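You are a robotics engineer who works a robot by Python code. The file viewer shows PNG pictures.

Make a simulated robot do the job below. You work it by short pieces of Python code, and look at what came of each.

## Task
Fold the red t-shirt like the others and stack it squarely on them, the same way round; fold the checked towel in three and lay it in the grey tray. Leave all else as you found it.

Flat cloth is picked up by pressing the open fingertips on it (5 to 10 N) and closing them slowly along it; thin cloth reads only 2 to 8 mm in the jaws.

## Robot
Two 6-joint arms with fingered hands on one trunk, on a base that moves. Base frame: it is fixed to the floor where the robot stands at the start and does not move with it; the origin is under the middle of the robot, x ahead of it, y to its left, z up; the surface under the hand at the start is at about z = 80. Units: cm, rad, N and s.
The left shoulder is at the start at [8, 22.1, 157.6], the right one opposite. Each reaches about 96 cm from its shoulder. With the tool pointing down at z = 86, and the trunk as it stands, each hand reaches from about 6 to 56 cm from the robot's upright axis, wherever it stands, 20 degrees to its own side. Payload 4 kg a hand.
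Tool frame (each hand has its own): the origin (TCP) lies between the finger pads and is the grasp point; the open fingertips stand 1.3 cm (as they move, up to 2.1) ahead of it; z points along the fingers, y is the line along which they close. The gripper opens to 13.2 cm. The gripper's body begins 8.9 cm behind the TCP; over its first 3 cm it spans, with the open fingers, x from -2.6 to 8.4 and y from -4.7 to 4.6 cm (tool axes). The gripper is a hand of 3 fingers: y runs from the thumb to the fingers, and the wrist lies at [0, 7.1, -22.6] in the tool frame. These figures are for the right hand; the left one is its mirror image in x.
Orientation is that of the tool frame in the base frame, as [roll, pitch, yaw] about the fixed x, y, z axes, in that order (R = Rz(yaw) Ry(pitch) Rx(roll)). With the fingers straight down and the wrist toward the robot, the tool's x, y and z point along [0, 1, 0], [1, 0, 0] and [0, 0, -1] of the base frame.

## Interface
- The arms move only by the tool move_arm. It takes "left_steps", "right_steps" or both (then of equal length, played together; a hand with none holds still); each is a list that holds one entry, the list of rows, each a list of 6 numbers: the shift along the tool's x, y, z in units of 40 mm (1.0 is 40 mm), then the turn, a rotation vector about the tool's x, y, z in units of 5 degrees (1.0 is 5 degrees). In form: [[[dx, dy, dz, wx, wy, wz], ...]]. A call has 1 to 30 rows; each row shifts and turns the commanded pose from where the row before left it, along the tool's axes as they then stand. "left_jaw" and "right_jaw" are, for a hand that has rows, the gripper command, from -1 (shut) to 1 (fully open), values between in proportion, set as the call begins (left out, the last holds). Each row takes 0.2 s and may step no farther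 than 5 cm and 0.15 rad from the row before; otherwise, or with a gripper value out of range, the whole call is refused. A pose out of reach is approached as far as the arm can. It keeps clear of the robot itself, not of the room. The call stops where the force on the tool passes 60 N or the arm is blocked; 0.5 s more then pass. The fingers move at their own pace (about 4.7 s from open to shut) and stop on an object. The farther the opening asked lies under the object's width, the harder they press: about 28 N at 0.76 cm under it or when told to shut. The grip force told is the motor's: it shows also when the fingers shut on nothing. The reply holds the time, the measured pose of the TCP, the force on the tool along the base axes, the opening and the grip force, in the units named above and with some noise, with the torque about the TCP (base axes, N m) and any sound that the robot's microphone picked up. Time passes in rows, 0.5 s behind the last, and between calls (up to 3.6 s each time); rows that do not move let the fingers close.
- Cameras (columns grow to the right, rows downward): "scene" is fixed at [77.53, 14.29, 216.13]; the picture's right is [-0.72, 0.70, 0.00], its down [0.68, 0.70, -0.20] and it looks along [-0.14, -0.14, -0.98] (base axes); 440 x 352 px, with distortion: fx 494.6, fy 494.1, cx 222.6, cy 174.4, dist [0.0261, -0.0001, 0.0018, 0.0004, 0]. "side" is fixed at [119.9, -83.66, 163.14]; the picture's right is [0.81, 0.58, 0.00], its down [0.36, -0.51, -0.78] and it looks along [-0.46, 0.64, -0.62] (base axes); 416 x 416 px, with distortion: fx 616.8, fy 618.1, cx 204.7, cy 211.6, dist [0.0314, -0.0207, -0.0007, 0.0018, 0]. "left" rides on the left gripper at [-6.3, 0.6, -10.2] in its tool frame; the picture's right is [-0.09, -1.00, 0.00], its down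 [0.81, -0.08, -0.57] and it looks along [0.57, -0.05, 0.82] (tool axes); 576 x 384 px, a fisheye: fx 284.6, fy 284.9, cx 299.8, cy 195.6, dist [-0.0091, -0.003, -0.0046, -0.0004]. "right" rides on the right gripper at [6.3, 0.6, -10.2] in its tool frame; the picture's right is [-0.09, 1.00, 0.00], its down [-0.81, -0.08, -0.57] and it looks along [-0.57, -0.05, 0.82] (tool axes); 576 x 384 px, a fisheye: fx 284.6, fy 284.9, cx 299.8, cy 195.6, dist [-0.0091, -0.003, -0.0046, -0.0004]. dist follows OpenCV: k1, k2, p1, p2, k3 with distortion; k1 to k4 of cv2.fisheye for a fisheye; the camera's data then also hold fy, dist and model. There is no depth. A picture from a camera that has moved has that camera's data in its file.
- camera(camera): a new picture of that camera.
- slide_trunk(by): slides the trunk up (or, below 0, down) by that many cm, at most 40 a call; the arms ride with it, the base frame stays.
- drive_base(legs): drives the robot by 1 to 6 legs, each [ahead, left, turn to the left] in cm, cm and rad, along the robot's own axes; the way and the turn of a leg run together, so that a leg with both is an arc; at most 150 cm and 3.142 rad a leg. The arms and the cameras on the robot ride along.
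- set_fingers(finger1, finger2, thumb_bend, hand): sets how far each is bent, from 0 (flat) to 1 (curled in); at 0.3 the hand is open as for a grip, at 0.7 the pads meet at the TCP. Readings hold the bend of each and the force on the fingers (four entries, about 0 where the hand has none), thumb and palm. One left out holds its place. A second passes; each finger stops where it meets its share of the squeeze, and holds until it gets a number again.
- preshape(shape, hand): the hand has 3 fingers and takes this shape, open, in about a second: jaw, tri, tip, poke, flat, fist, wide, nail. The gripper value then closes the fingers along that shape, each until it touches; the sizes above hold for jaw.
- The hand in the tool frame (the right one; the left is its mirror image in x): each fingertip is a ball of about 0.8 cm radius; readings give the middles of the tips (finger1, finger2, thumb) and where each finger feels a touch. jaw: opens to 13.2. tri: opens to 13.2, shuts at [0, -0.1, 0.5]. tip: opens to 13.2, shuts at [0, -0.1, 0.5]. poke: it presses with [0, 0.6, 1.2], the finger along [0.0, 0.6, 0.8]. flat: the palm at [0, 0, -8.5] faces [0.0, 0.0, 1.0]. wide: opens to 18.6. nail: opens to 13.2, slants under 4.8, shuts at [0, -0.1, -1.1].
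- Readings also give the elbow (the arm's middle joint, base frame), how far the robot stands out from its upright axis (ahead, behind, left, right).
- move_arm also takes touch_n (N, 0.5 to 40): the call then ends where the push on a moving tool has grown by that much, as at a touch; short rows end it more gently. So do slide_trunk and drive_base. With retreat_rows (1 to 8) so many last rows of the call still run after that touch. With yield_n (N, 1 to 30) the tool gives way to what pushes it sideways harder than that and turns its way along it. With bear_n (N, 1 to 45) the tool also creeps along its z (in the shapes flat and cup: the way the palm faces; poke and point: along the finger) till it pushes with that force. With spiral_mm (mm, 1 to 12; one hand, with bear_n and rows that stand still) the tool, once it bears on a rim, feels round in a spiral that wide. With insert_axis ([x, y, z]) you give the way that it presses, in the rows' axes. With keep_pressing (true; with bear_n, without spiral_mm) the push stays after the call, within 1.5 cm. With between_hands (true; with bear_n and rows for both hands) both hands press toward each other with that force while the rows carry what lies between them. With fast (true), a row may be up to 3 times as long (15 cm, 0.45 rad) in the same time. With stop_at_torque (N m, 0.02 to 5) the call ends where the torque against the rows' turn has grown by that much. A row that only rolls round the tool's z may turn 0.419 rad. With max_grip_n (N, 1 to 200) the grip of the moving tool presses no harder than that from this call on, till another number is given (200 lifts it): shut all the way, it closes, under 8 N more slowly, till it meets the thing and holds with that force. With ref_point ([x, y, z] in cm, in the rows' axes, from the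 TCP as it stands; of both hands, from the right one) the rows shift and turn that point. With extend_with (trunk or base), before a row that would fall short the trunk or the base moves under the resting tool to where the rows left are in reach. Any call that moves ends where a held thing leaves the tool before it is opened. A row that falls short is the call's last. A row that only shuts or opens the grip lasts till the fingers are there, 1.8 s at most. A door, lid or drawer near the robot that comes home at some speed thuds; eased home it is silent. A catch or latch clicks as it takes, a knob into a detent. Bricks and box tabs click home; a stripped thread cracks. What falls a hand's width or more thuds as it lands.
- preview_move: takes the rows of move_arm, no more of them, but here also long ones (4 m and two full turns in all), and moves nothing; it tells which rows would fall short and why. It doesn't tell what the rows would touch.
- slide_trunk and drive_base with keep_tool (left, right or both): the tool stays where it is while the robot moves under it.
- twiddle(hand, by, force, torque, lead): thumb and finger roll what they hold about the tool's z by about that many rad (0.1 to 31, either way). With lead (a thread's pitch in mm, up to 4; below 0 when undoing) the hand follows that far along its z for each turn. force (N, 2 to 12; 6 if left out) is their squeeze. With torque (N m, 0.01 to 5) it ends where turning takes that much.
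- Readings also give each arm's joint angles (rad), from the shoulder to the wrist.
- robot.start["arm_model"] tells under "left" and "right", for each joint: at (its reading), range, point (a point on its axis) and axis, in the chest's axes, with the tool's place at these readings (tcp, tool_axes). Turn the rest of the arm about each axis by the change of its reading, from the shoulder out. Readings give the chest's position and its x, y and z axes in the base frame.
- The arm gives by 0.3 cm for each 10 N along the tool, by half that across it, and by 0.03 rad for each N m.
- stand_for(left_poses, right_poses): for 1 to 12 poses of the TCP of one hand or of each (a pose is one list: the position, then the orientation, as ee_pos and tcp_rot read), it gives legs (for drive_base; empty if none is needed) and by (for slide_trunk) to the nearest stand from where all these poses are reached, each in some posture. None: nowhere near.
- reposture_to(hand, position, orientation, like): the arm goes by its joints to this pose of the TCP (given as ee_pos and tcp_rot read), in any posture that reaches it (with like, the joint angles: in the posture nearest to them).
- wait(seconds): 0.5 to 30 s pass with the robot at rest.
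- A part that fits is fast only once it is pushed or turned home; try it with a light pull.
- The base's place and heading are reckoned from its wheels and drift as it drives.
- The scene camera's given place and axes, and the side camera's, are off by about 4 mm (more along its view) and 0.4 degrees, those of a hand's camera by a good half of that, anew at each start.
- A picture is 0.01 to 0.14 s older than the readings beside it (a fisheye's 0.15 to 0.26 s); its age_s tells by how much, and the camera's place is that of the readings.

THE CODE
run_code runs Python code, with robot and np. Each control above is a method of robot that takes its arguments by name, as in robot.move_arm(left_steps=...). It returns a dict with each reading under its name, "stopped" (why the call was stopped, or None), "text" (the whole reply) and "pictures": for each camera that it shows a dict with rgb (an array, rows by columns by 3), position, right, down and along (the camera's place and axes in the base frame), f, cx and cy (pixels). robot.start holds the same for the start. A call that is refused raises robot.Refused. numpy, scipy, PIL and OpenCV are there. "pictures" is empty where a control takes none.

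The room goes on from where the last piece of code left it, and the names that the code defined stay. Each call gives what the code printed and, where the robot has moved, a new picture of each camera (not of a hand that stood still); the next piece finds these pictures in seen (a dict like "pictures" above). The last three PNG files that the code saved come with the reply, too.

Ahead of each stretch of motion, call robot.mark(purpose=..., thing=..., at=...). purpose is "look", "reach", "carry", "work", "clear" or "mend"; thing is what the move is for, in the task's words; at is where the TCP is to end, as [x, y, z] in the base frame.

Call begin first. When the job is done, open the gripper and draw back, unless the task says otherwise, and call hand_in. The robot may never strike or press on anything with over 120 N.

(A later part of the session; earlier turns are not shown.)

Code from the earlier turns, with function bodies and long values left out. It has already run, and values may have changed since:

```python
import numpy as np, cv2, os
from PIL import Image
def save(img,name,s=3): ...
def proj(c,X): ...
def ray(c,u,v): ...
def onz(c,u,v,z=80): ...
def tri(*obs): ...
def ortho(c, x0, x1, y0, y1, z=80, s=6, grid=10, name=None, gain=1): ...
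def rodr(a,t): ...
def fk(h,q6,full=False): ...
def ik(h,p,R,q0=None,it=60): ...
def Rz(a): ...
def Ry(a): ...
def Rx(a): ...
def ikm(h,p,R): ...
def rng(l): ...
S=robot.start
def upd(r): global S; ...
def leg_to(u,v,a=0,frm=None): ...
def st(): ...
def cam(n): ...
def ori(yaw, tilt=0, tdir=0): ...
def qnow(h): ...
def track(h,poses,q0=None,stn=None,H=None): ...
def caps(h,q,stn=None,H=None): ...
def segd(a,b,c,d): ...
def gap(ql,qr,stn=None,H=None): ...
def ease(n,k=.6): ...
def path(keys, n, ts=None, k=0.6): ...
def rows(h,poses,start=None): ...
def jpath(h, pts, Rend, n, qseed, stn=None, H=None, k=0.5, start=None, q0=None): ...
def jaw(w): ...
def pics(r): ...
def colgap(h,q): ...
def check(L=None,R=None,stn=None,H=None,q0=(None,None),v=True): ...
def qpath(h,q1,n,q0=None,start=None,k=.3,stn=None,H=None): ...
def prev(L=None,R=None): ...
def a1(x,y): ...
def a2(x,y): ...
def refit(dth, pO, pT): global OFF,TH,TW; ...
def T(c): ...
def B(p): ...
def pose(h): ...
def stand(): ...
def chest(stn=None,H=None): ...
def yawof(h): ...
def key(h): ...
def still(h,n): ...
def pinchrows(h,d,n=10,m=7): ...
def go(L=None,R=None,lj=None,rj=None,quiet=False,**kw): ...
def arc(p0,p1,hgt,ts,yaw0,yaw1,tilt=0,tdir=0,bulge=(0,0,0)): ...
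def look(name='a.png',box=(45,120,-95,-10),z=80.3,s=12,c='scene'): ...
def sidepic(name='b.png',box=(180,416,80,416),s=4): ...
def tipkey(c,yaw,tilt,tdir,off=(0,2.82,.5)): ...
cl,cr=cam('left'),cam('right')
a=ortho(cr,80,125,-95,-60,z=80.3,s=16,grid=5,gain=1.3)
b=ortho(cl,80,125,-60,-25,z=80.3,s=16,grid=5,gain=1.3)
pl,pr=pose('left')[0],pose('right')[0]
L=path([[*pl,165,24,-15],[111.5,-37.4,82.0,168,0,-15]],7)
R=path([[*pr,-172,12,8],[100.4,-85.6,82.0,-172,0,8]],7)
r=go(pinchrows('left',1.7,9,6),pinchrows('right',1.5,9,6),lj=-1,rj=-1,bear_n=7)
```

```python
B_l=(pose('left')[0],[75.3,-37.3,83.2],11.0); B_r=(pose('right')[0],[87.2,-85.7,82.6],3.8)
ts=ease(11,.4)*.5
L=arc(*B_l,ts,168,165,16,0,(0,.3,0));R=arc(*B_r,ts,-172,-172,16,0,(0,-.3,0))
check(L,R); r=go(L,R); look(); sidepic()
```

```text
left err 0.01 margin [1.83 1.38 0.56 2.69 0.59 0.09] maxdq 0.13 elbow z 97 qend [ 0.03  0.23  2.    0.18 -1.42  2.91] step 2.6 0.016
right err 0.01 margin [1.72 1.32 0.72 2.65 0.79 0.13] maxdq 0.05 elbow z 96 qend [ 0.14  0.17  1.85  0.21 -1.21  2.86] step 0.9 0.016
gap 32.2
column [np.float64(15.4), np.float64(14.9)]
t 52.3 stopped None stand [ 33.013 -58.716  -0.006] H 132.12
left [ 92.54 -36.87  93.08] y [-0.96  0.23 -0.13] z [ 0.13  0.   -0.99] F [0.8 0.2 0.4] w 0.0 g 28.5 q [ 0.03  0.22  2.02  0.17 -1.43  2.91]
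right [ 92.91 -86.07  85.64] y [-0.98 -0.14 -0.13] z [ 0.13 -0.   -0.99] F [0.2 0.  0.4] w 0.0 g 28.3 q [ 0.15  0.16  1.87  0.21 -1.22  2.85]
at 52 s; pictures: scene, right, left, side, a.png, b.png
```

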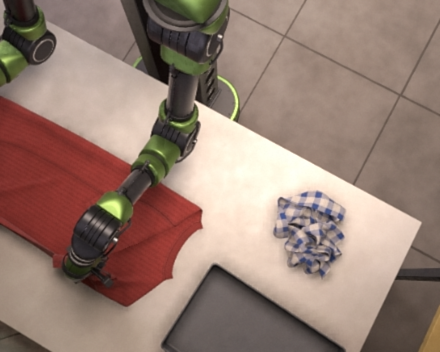

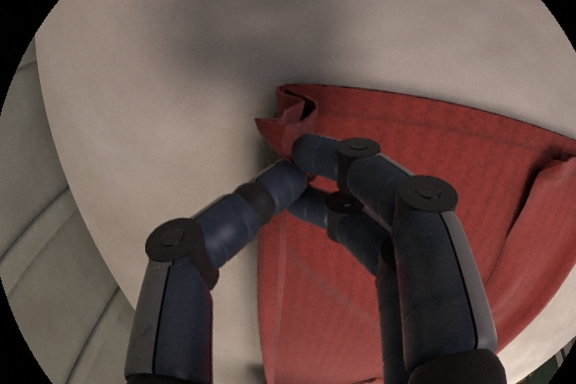

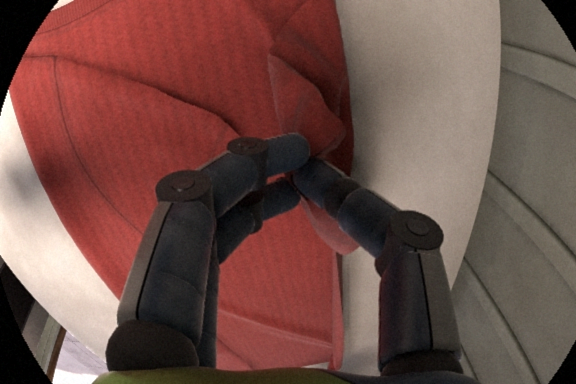

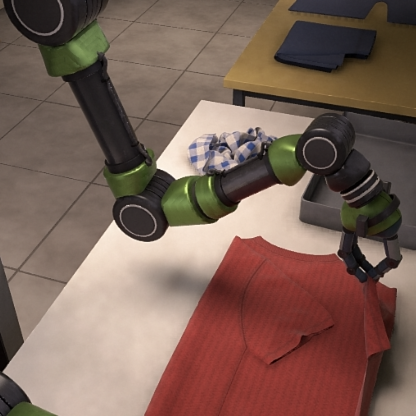

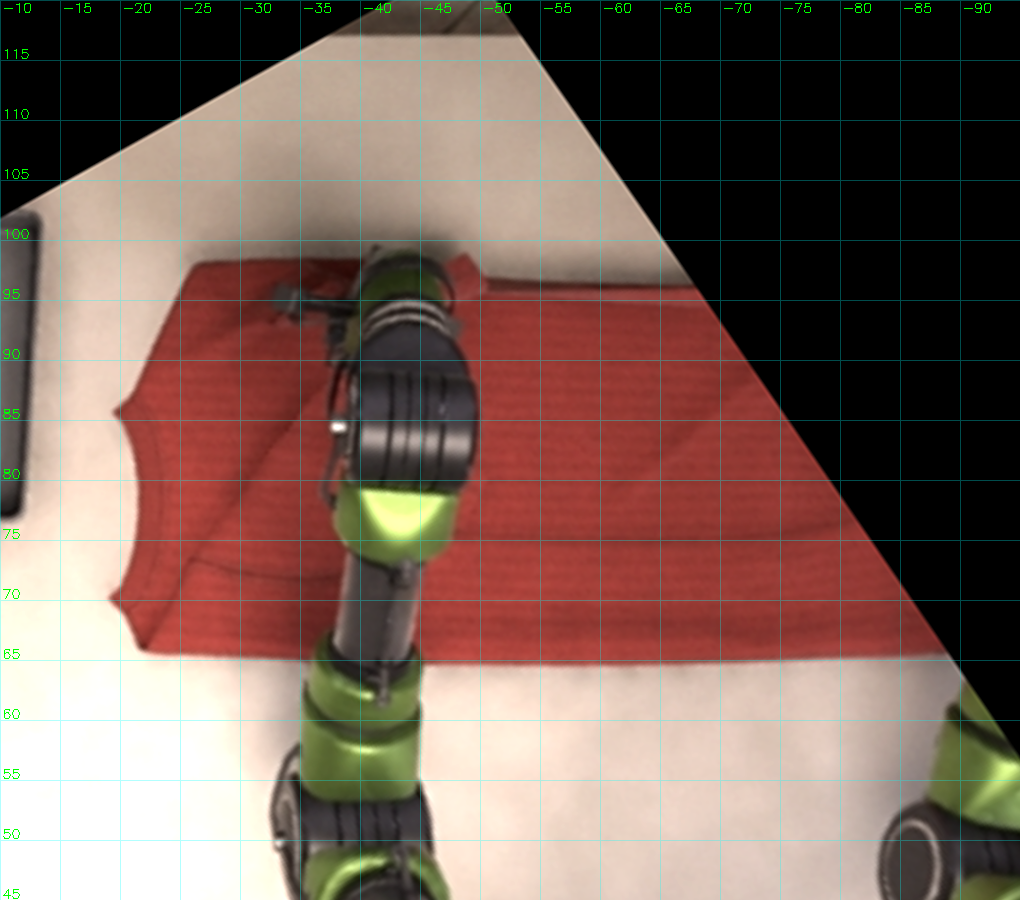

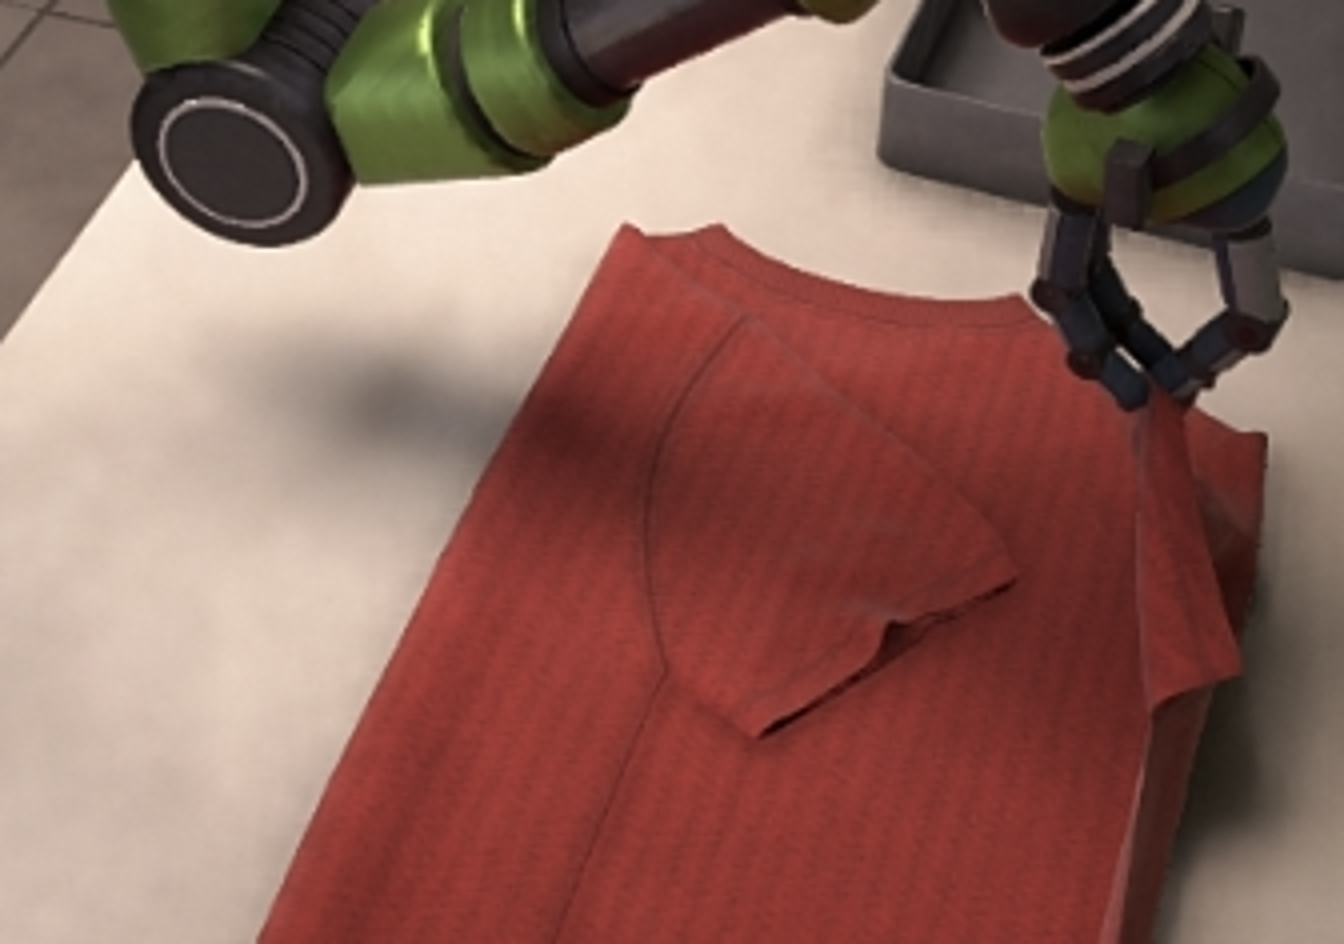

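```python
B_l=(B_l[0],[76.0,-37.3,83.3],11.0)
ts=.5+ease(10,.4)*.5
L=arc(*B_l,ts,168,165,16,0,(0,.3,0));R=arc(*B_r,ts,-172,-172,16,0,(0,-.3,0))
check(L,R); r=go(L,R); look(); sidepic(); ortho(cam('right'),58,108,-95,-60,z=80.6,s=18,grid=5,gain=1.5,name='c.png')
```

```text
left err 0.01 margin [1.82 0.74 0.22 2.61 0.58 0.09] maxdq 0.09 elbow z 94 qend [ 0.05 -0.42  2.29  0.26 -0.94  2.76] step 2.7 0.017
right err 0.02 margin [1.69 1.06 0.55 2.58 0.8  0.15] maxdq 0.04 elbow z 94 qend [ 0.17 -0.09  2.01  0.29 -0.98  2.77] step 0.9 0.017
gap 32.1
column [np.float64(3.6), np.float64(11.8)]
t 55.0 stopped None stand [ 33.013 -58.716  -0.006] H 132.12
left [ 75.93 -37.26  83.3 ] y [-0.93  0.26 -0.27] z [ 0.27 -0.   -0.96] F [ 0.7 -0.   0.5] w 0.0 g 28.0 q [ 0.06 -0.43  2.31  0.26 -0.94  2.76]
right [ 87.24 -85.65  82.53] y [-0.95 -0.14 -0.28] z [ 0.28  0.   -0.96] F [ 0.2 -0.4  1.5] w 0.0 g 28.0 q [ 0.18 -0.1   2.01  0.3  -0.97  2.76]
at 55 s; pictures: scene, right, left, side, a.png, b.png, c.png
```

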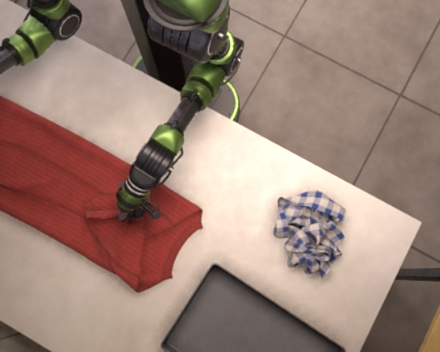

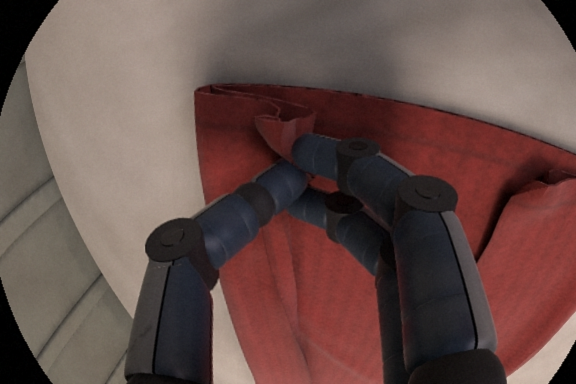

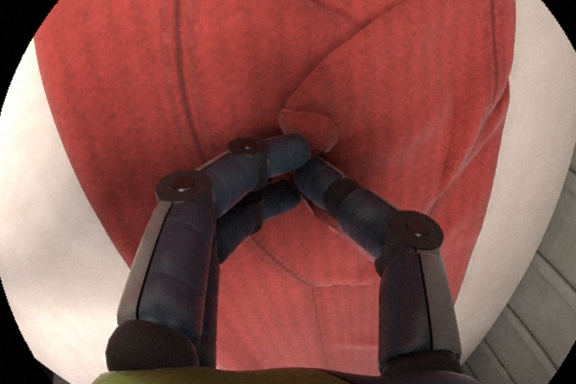

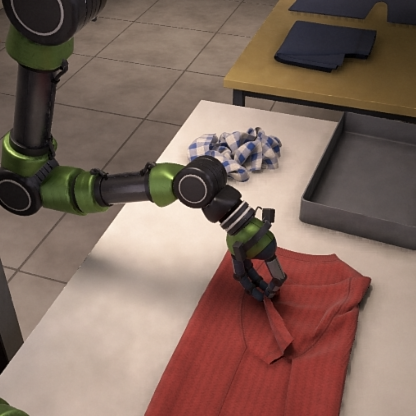

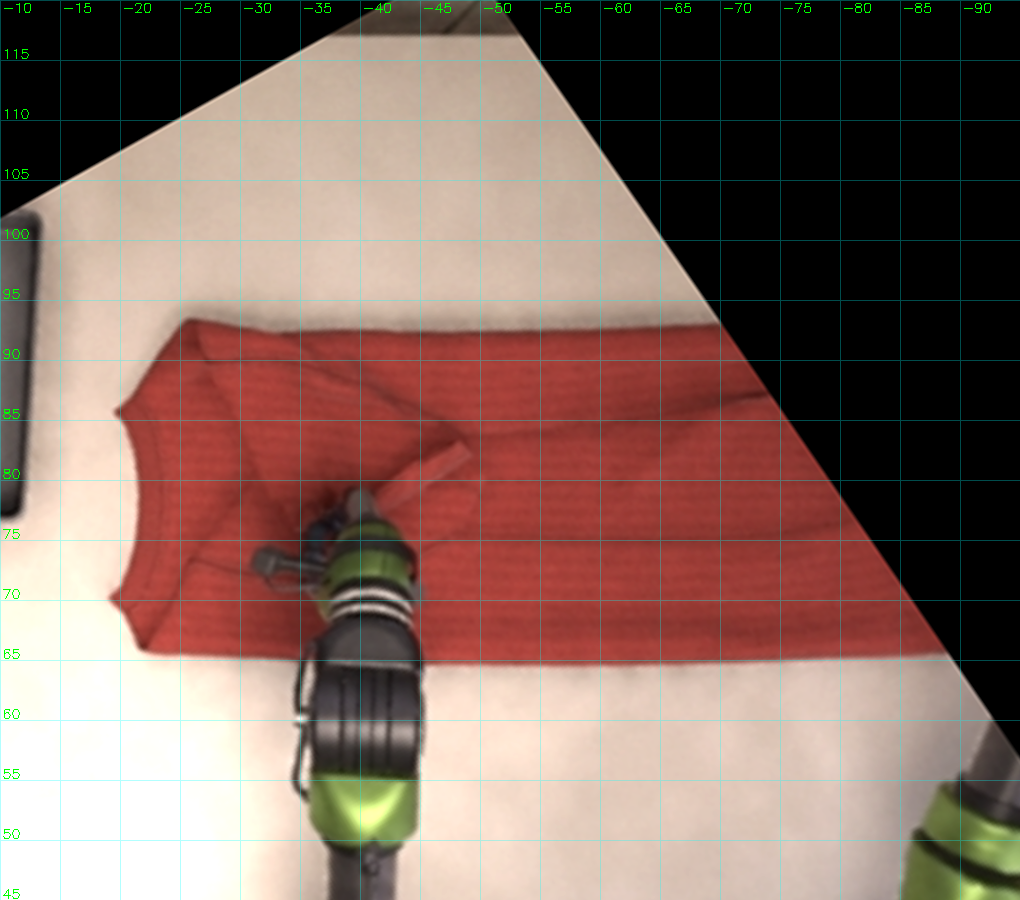

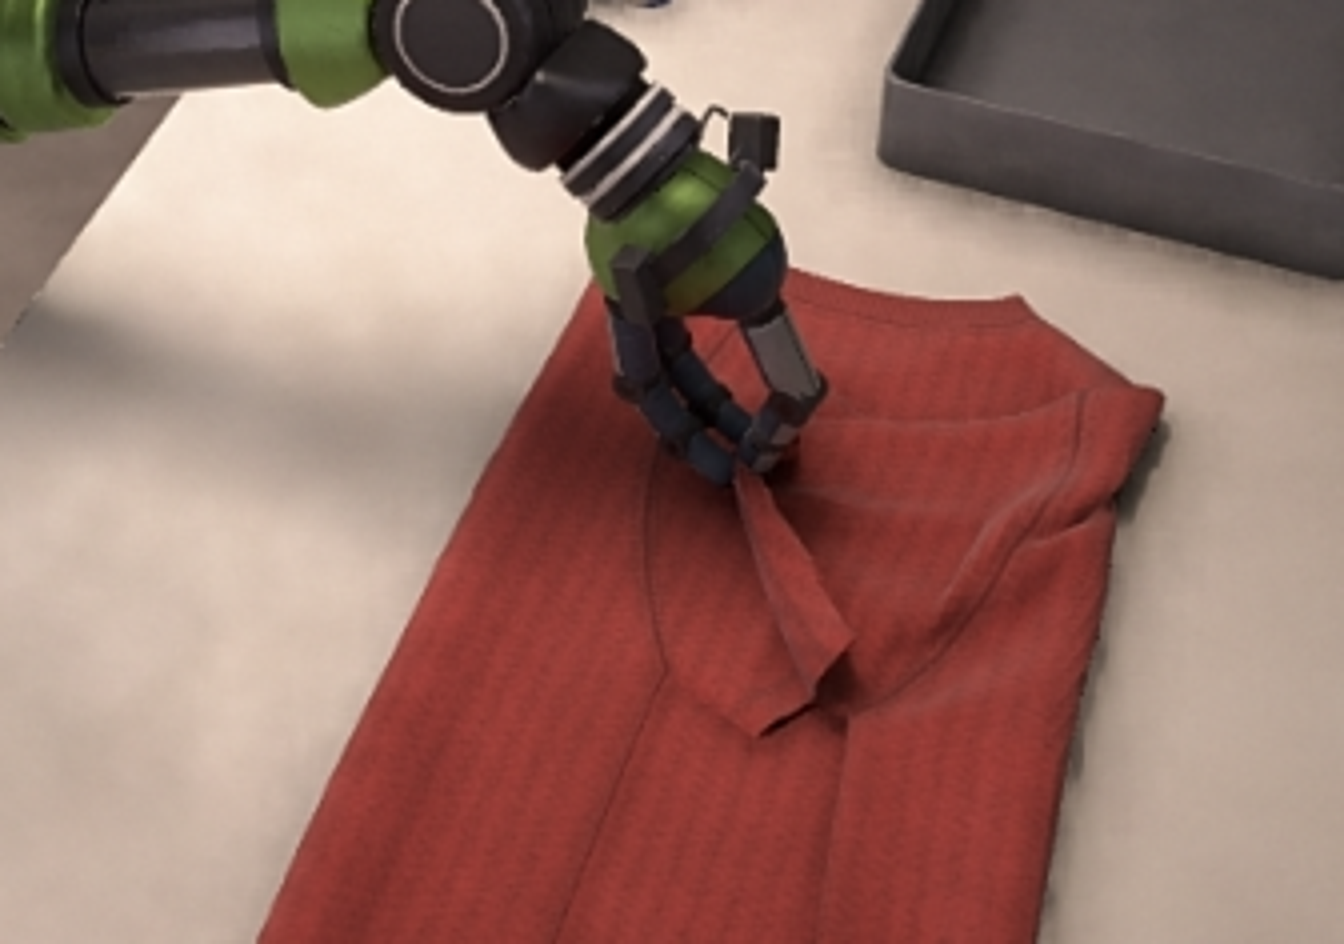

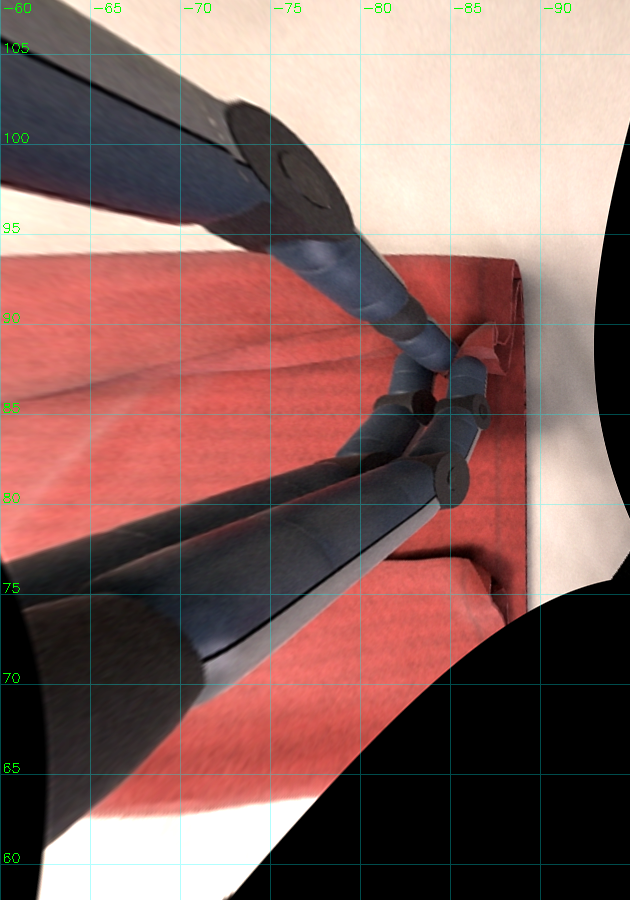

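```python
pl,pr=pose('left')[0],pose('right')[0]
L=path([[*pl,165,16,0],[*(pl+[-1.4,0.3,0]),165,10,0]],3);R=path([[*pr,-172,16,0],[*(pr+[-1.6,0,0]),-172,10,0]],3)
go(L,R,quiet=True)
pl,pr=pose('left')[0],pose('right')[0]
TO=(0,-2.9,.4)
kl=[[*pl,165,10,0],tipkey([78.6,-37.6,82.9],165,-6,0,TO),tipkey([77.5,-37.5,82.3],165,-10,0,TO),tipkey([69.5,-36.5,82.2],165,-10,0,TO),tipkey([68,-36.5,86],165,-6,0,TO)]
kr=[[*pr,-172,10,0],tipkey([89.3,-85.2,82.6],-172,-6,0,TO),tipkey([88.5,-85.2,82.15],-172,-10,0,TO),tipkey([83,-85.2,82.1],-172,-10,0,TO),tipkey([81,-85.2,86],-172,-6,0,TO)]
ts=[0,.36,.46,.84,1]
L=path(kl,20,ts,k=0);R=path(kr,20,ts,k=0); check(L,R)
robot.mark(purpose='clear',thing='red t-shirt, far flap',at=B(L[-1][0]))
r=go(L,R,lj=jaw(4),rj=jaw(4)); look(); sidepic(); ortho(cam('right'),58,108,-95,-60,z=80.6,s=18,grid=5,gain=1.5,name='c.png')
```

```text
left err 0.02 margin [1.73 0.73 0.07 2.63 0.47 0.11] maxdq 0.06 elbow z 94 qend [ 0.13 -0.42  2.5   0.24 -1.53  2.82] step 1.6 0.042
right err 0.01 margin [1.69 1.12 0.39 2.63 0.43 0.1 ] maxdq 0.06 elbow z 95 qend [ 0.17 -0.04  2.18  0.19 -1.58  2.88] step 1.7 0.042
gap 32.0
column [np.float64(2.7), np.float64(12.5)]
t 61.4 stopped None stand [ 33.013 -58.716  -0.006] H 132.12
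left [ 65.3  -35.8   86.61] y [-0.96  0.26  0.1 ] z [-0.1   0.   -0.99] F [-0.5 -0.3 -0.6] w 4.13 g 0.0 q [ 0.13 -0.43  2.51  0.23 -1.52  2.82]
right [ 78.19 -85.62  86.67] y [-0.98 -0.14  0.11] z [-0.11  0.   -0.99] F [-0.1 -0.4 -0.6] w 4.06 g 0.1 q [ 0.18 -0.04  2.19  0.19 -1.58  2.88]
at 61 s; pictures: scene, right, left, side, a.png, b.png, c.png
```

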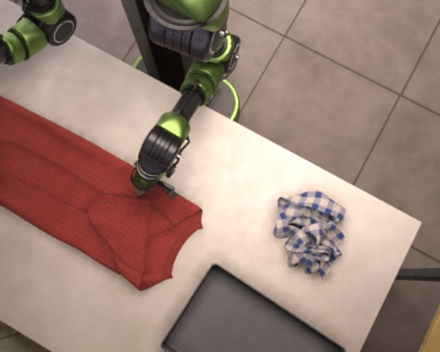

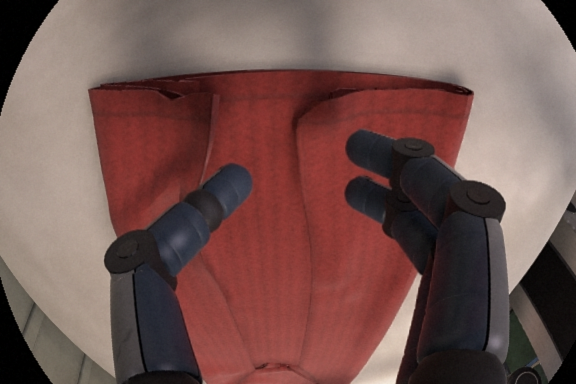

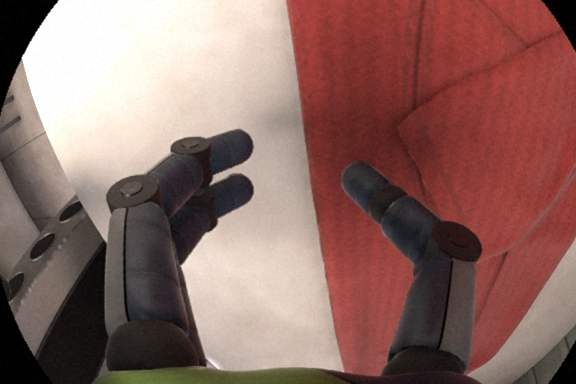

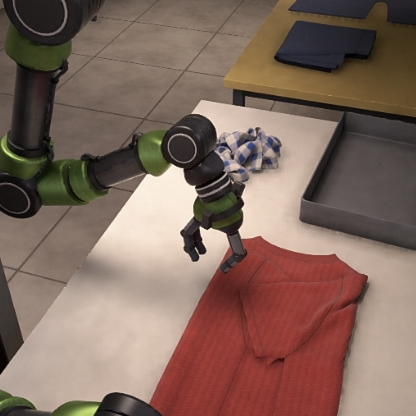

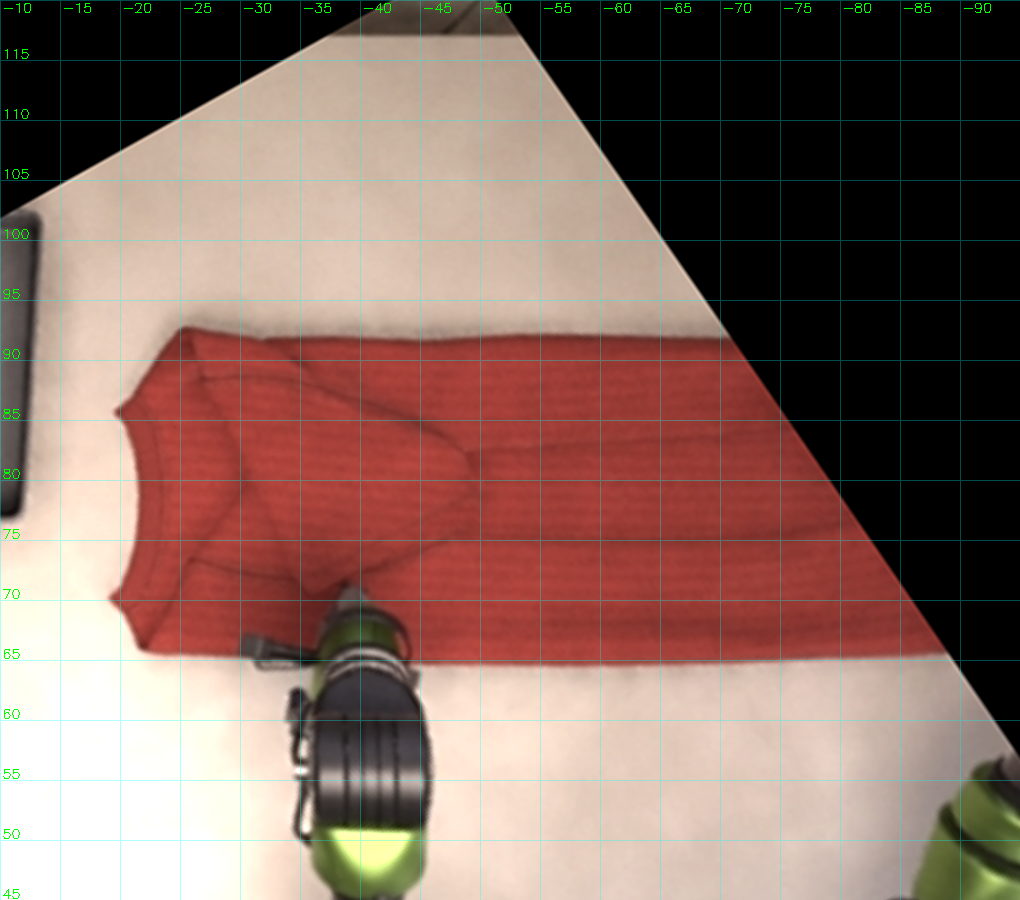

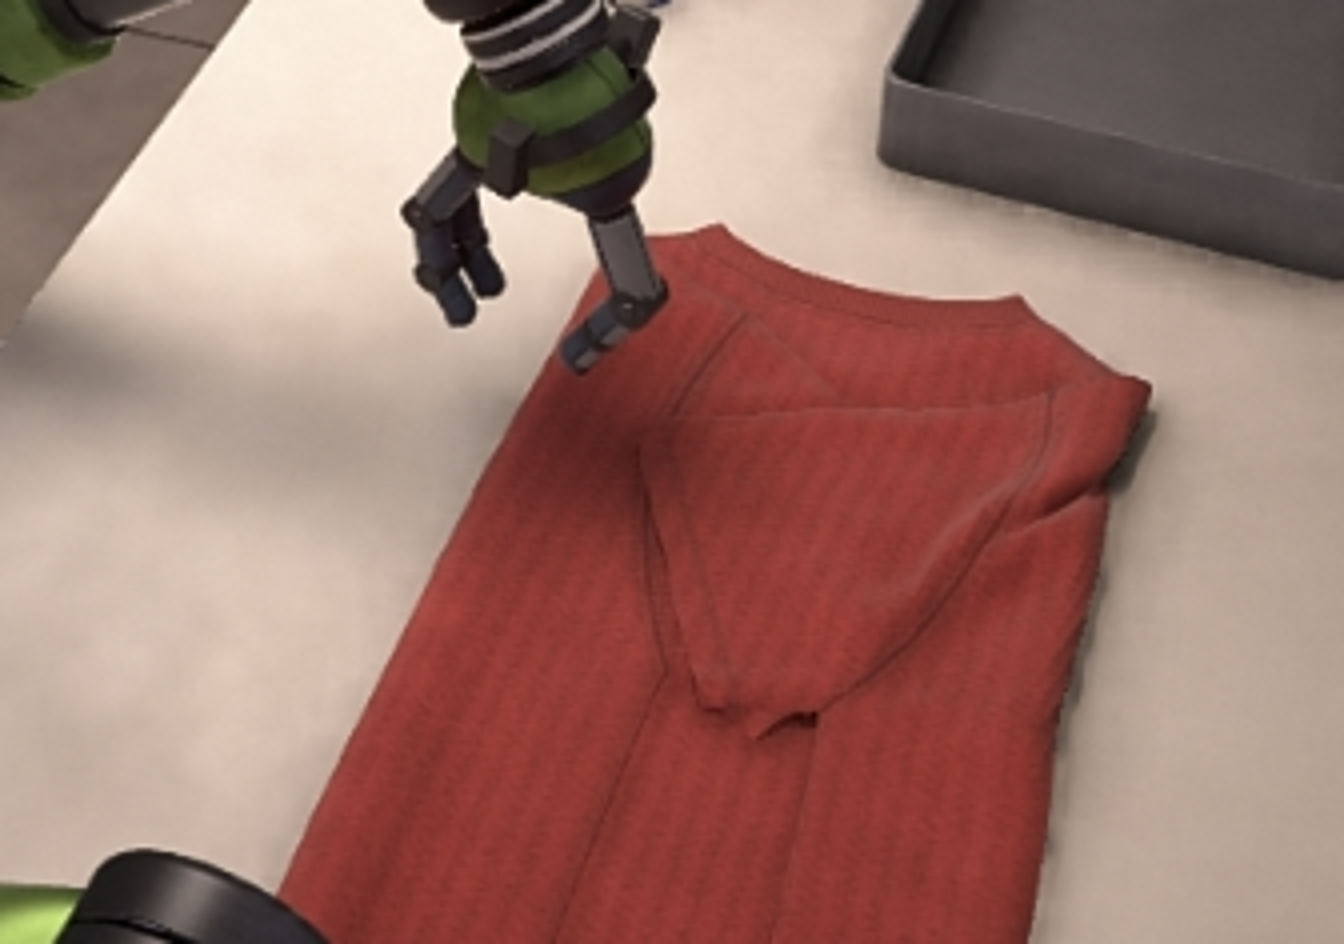

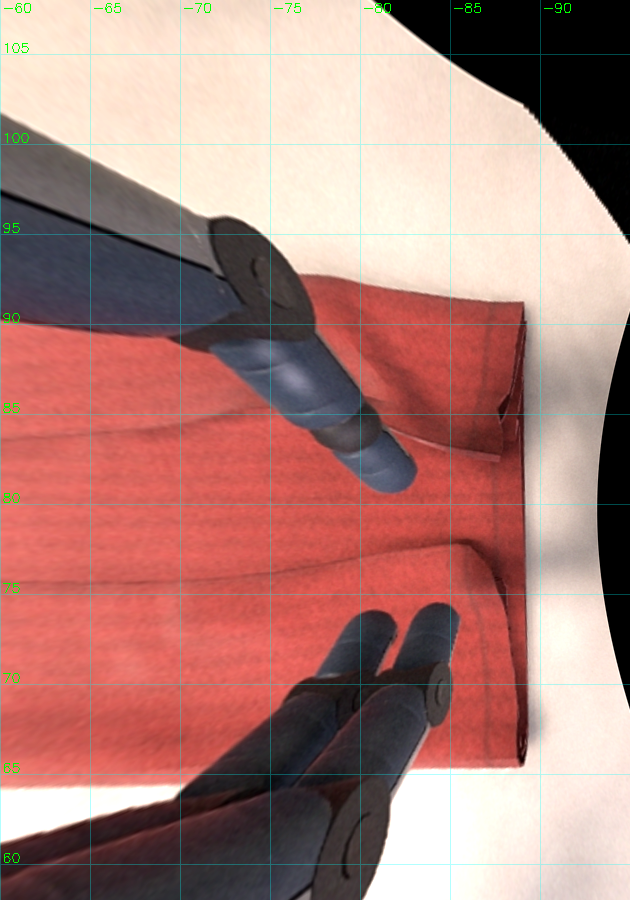

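```python
def solve(h,k,stn,H,q0):
    Q,E=track(h,[(np.array(k[:3],float),ori(*k[3:]))]*3,q0,stn,H); return Q[-1],E[-1]
def rep(kl,kr,stn,H,ql=(-.5,.6,1,.6,-1,2),qr=(.3,0,2,.6,-1.5,1.5)):
    a,ea=solve('left',kl,stn,H,np.array(ql)); b,eb=solve('right',kr,stn,H,np.array(qr))
    print(stn,H,'L',round(ea,1),a.round(2),'R',round(eb,1),b.round(2),'gap',round(gap(a,b,stn,H),1),'col',round(colgap('left',a),1),round(colgap('right',b),1))
for H in (132,137,142):
    for stn in ((33,-58.7,0),(33,-64,0)):
        rep([87.8,-86.9,81.6,90],[69,-86.9,81.6,-90],stn,H)
print('top');
for H in (132,137,142): rep([87.8,-72,100,90],[69,-72,100,-100],(33,-58.7,0),H)
print('release')
for H in (132,137,142):
    rep([88,-24,82,75],[69,-24,82,-90],(33,-25,0),H)
    rep([88,-24,82,75],[69,-24,82,-75],(33,-20,0),H)
```

```text
(33, -58.7, 0) 132 L 0.0 [-0.75  0.8   0.75  0.56 -1.1   2.18] R 2.6 [ 0.41 -0.24  2.17  0.71 -2.01  1.49] gap 6.6 col 16.5 6.7
(33, -64, 0) 132 L 0.0 [-0.69  0.65  1.02  0.56 -1.23  2.19] R 0.7 [ 0.27 -0.23  2.18  0.75 -2.01  1.62] gap 6.1 col 16.1 7.1
(33, -58.7, 0) 137 L 0.0 [-0.75  0.89  0.43  0.64 -0.91  2.02] R 0.7 [ 0.44 -0.21  2.02  0.7  -2.01  1.38] gap 6.0 col 16.9 7.8
(33, -64, 0) 137 L 0.0 [-0.69  0.67  0.84  0.6  -1.1   2.09] R 0.0 [ 0.28 -0.24  2.05  0.72 -1.94  1.51] gap 5.9 col 16.2 6.8
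(33, -58.7, 0) 142 L 1.9 [-0.75  0.83  0.4   0.67 -0.81  1.96] R 0.0 [ 0.45 -0.2   1.87  0.67 -1.93  1.28] gap 4.9 col 16.6 8.2
(33, -64, 0) 142 L 0.0 [-0.69  0.75  0.54  0.68 -0.92  1.94] R 0.0 [ 0.28 -0.25  1.91  0.69 -1.82  1.41] gap 5.9 col 16.7 6.6
top
(33, -58.7, 0) 132 L 0.0 [-0.55  0.64  1.6   0.6  -1.79  2.39] R 3.5 [-0.05 -0.06  2.57  0.83 -2.01  2.4 ] gap 6.9 col 16.9 12.1
(33, -58.7, 0) 137 L 0.0 [-0.55  0.57  1.55  0.59 -1.69  2.32] R 1.0 [-0.07 -0.11  2.5   0.77 -2.01  2.3 ] gap 6.6 col 16.4 11.5
(33, -58.7, 0) 142 L 0.0 [-0.55  0.52  1.48  0.58 -1.59  2.26] R 0.0 [-0.06 -0.17  2.41  0.73 -1.93  2.18] gap 6.2 col 16.0 9.7
release
(33, -25, 0) 132 L 0.0 [-0.29  0.36  1.5   0.72 -1.78  1.78] R 0.0 [-0.52 -0.13  2.1   0.59 -1.59  2.22] gap 4.5 col 15.9 11.3
(33, -20, 0) 132 L 0.0 [-0.38  0.41  1.43  0.7  -1.7   1.83] R 0.0 [-0.36 -0.13  2.11  0.72 -1.82  1.91] gap 6.2 col 15.9 11.0
(33, -25, 0) 137 L 0.0 [-0.29  0.35  1.37  0.7  -1.67  1.69] R 0.0 [-0.52 -0.16  1.98  0.6  -1.46  2.14] gap 5.9 col 15.7 10.9
(33, -20, 0) 137 L 0.0 [-0.38  0.39  1.3   0.69 -1.59  1.74] R 0.0 [-0.36 -0.17  1.99  0.7  -1.71  1.81] gap 6.2 col 15.8 10.4
(33, -25, 0) 142 L 0.0 [-0.29  0.35  1.22  0.7  -1.56  1.59] R 0.0 [-0.52 -0.17  1.85  0.61 -1.34  2.05] gap 6.1 col 15.8 10.8
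(33, -20, 0) 142 L 0.0 [-0.38  0.4   1.14  0.7  -1.48  1.65] R 0.0 [-0.36 -0.18  1.86  0.7  -1.6   1.72] gap 6.2 col 15.9 10.2
at 61 s; pictures: none, as the robot has not moved
```

```python
robot.mark(purpose='reach',thing='red t-shirt, hem corners',at=B([87.8,-86.9,82]))
r=upd(robot.slide_trunk(by=6))
pl,pr=pose('left')[0],pose('right')[0]
L=path([[*pl,165,-6,0],[78,-58,92,135,0,0],[87.3,-84,87,100,0,0],[87.8,-86.9,82.8,96,0,0]],20,ts=[0,.42,.84,1])
R=path([[*pr,-172,-6,0],[70,-86.9,88,-122,0,0],[69,-86.9,84.5,-106,0,0],[69,-86.9,82.8,-102,0,0]],20,ts=[0,.5,.84,1])
check(L,R); prev(L,R)
```

```text
left err 0.01 margin [1.12 0.75 0.08 2.29 0.49 0.08] maxdq 0.2 elbow z 100 qend [-0.75  0.84  0.52  0.57 -0.88  2.17] step 5.2 0.114
right err 0.01 margin [1.41 0.92 0.33 2.13 0.09 0.18] maxdq 0.12 elbow z 100 qend [ 0.45 -0.22  2.03  0.72 -1.92  1.54] step 1.2 0.104
gap 6.3
column [np.float64(3.5), np.float64(7.0)]
['every row is in reach']
at 63 s; pictures: scene, right, left, side
```

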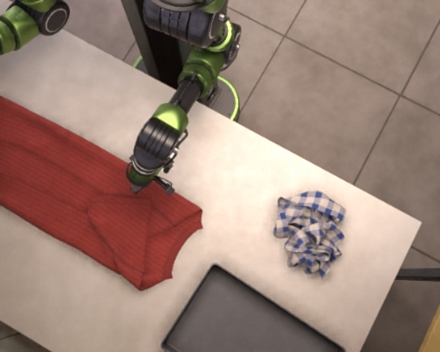

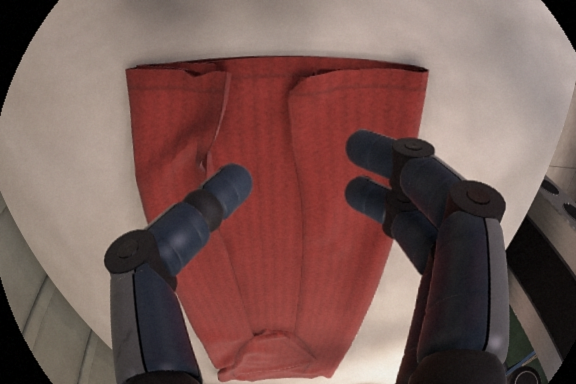

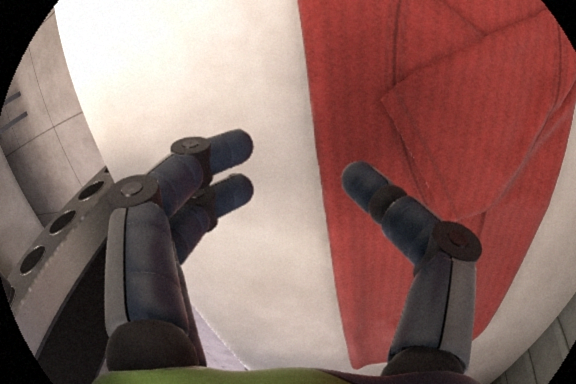

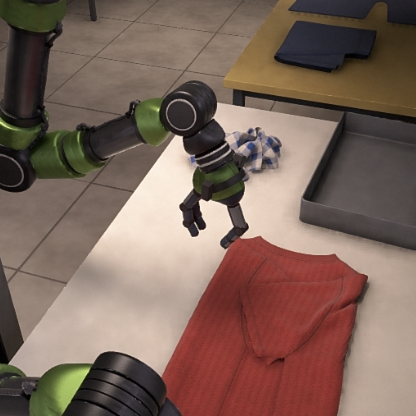

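```python
L=path([[*pl,165,-6,0],[78,-58,92,135,0,0],[87.1,-84,87,100,0,0],[87.6,-86.7,82.8,96,0,0]],23,ts=[0,.42,.84,1])
R=path([[*pr,-172,-6,0],[70,-86.7,88,-122,0,0],[69,-86.7,84.5,-106,0,0],[69,-86.7,82.8,-102,0,0]],23,ts=[0,.5,.84,1])
r=go(L,R,quiet=True); r=go(still('left',6),still('right',6),bear_n=7)
```

```text
t 70.5 stopped None stand [ 33.013 -58.716  -0.006] H 138.1
left [ 87.62 -86.79  81.7 ] y [-0.1   0.99 -0.  ] z [ 0.01 -0.   -1.  ] F [-1.3  1.3  6.7] w 4.1 g 0.0 q [-0.76  0.82  0.55  0.57 -0.88  2.17]
right [ 69.11 -86.74  81.76] y [-0.21 -0.98  0.  ] z [ 0. -0. -1.] F [-0.1 -0.2  4.3] w 4.12 g 0.1 q [ 0.45 -0.24  2.02  0.71 -1.89  1.52]
at 71 s; pictures: scene, right, left, side
```

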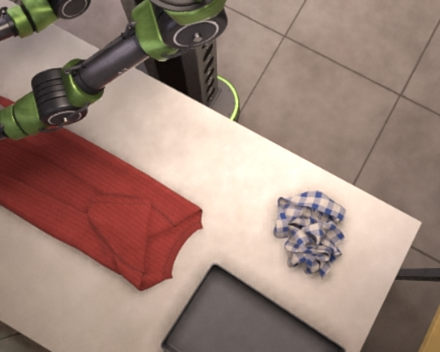

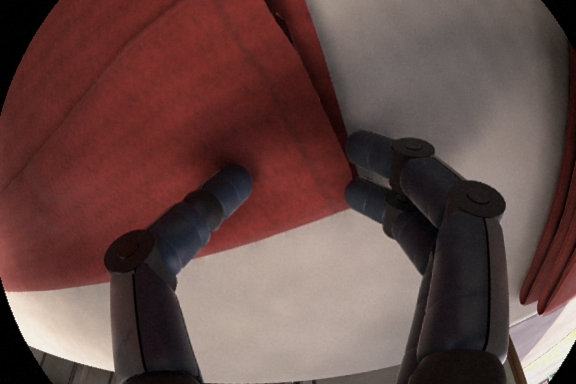

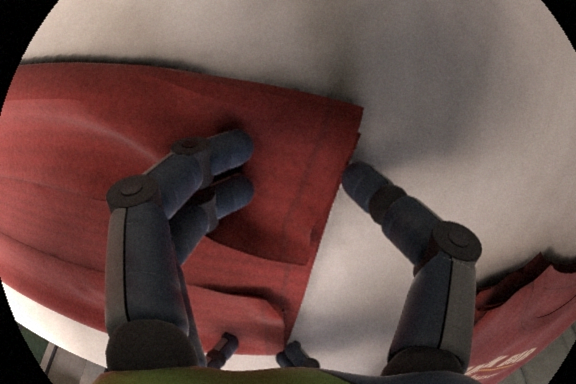

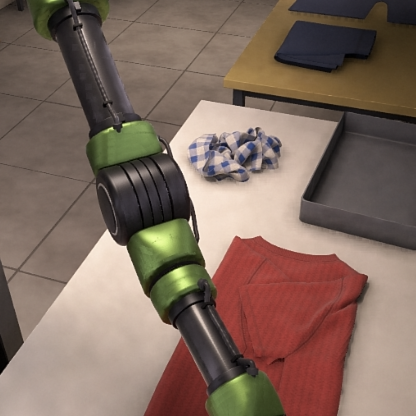

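```python
pl,pr=pose('left')[0],pose('right')[0]
go(path([[*pl,96,0,90],[*pl,96,3,90]],3),path([[*pr,-102,0,90],[*pr,-102,3,90]],3),bear_n=8)
robot.mark(purpose='work',thing='red t-shirt, fold the hem up to the collar',at=B([88,-27,83.5]))
r=go(pinchrows('left',1.8,9,5),pinchrows('right',-1.8,9,5),lj=-1,rj=-1,bear_n=8)
print(S['left_fingertips'],S['right_fingertips'])
```

```text
t 71.9 stopped None stand [ 33.01  -58.726  -0.006] H 138.1
left [ 87.64 -86.84  81.6 ] y [-0.11  0.99  0.05] z [ 0.    0.05 -1.  ] F [-1.   0.4  6.8] w 3.96 g 0.1 q [-0.77  0.9   0.39  0.53 -0.83  2.18]
right [ 69.12 -86.74  81.86] y [-0.2  -0.98 -0.05] z [-0.    0.05 -1.  ] F [-0.7 -1.5  9.3] w 4.03 g 0.1 q [ 0.48 -0.22  2.    0.76 -1.92  1.52]
t 74.4 stopped None stand [ 33.013 -58.716  -0.006] H 138.09
left [ 87.52 -85.03  81.59] y [-0.1   0.99  0.05] z [ 0.    0.05 -1.  ] F [-0.6  0.4  6.6] w 0.49 g 27.7 q [-0.75  0.78  0.62  0.5  -0.94  2.22]
right [ 69.57 -84.88  81.67] y [-0.2  -0.98 -0.06] z [ 0.    0.06 -1.  ] F [-0.7 -0.2  6.6] w 0.0 g 28.0 q [ 0.43 -0.23  2.    0.77 -1.88  1.55]
[[-1.27, 0.67, 0.31], [1.23, 0.54, 0.47], [-0.03, -1.12, 0.26]] [[1.24, 0.74, 0.56], [-1.18, 0.53, 0.42], [-0.01, -0.68, 0.43]]
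at 75 s; pictures: scene, right, left, side
```

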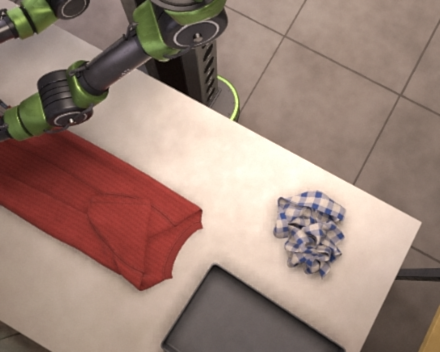

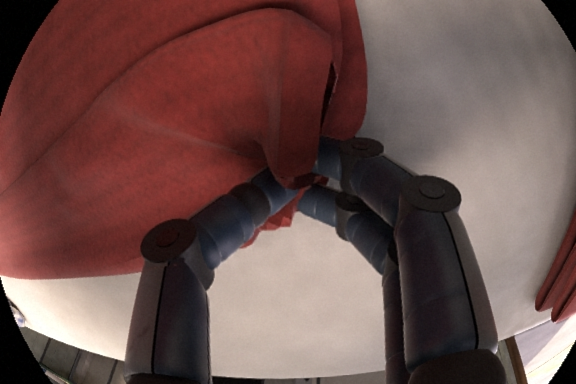

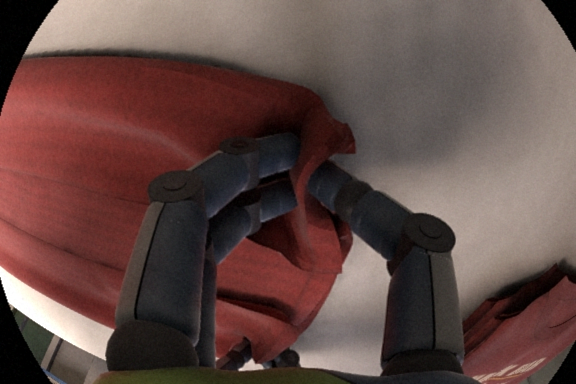

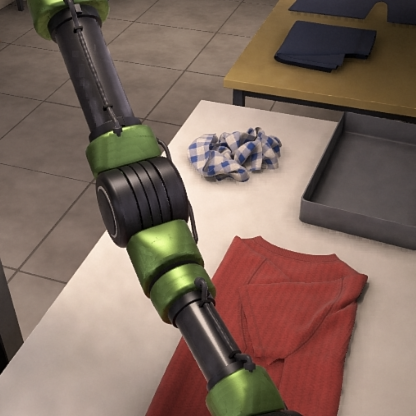

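```python
pl,pr=pose('left')[0],pose('right')[0]
L=path([[*pl,96,3,90],[87.7,-81,89,94,0,90],[87.9,-69,101,90,0,90]],12);R=path([[*pr,-102,3,90],[69.4,-81,89,-106,0,90],[69.3,-69,101,-110,0,90]],12)
check(L,R); prev(L,R)
```

```text
left err 0.02 margin [1.13 1.4  0.64 2.25 0.27 0.7 ] maxdq 0.13 elbow z 108 qend [-0.49  0.54  1.61  0.61 -1.73  2.3 ] step 2.8 0.018
right err 0.0 margin [1.47 0.91 0.08 2.1  0.07 0.51] maxdq 0.1 elbow z 100 qend [-0.2  -0.07  2.49  0.63 -1.93  2.49] step 2.8 0.024
gap 5.5
column [np.float64(16.0), np.float64(6.8)]
['every row is in reach']
at 75 s; pictures: scene, side
```

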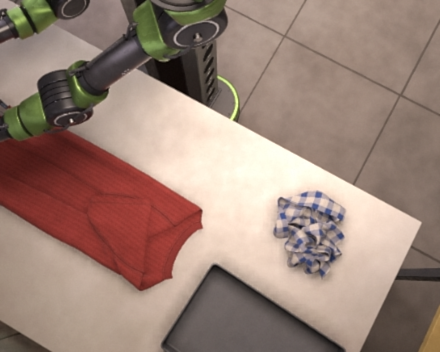

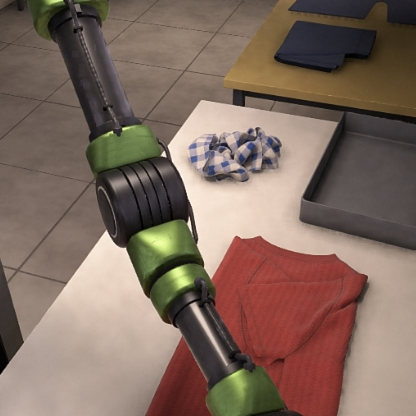

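```python
r=go(L,R); sidepic('b.png',(100,416,60,416),3.5)
```

```text
t 78.3 stopped None stand [ 33.013 -58.716  -0.006] H 138.09
left [ 87.84 -68.95 100.7 ] y [-0.  1.  0.] z [-0.  0. -1.] F [ 0.2 -0.4 -0.4] w 0.44 g 28.1 q [-0.5   0.53  1.63  0.61 -1.74  2.31]
right [ 69.18 -68.97 100.74] y [-0.34 -0.94  0.  ] z [ 0. -0. -1.] F [ 0.2 -0.7 -0.4] w 0.0 g 27.9 q [-0.2  -0.1   2.51  0.62 -1.92  2.48]
at 78 s; pictures: scene, right, left, side, b.png
```

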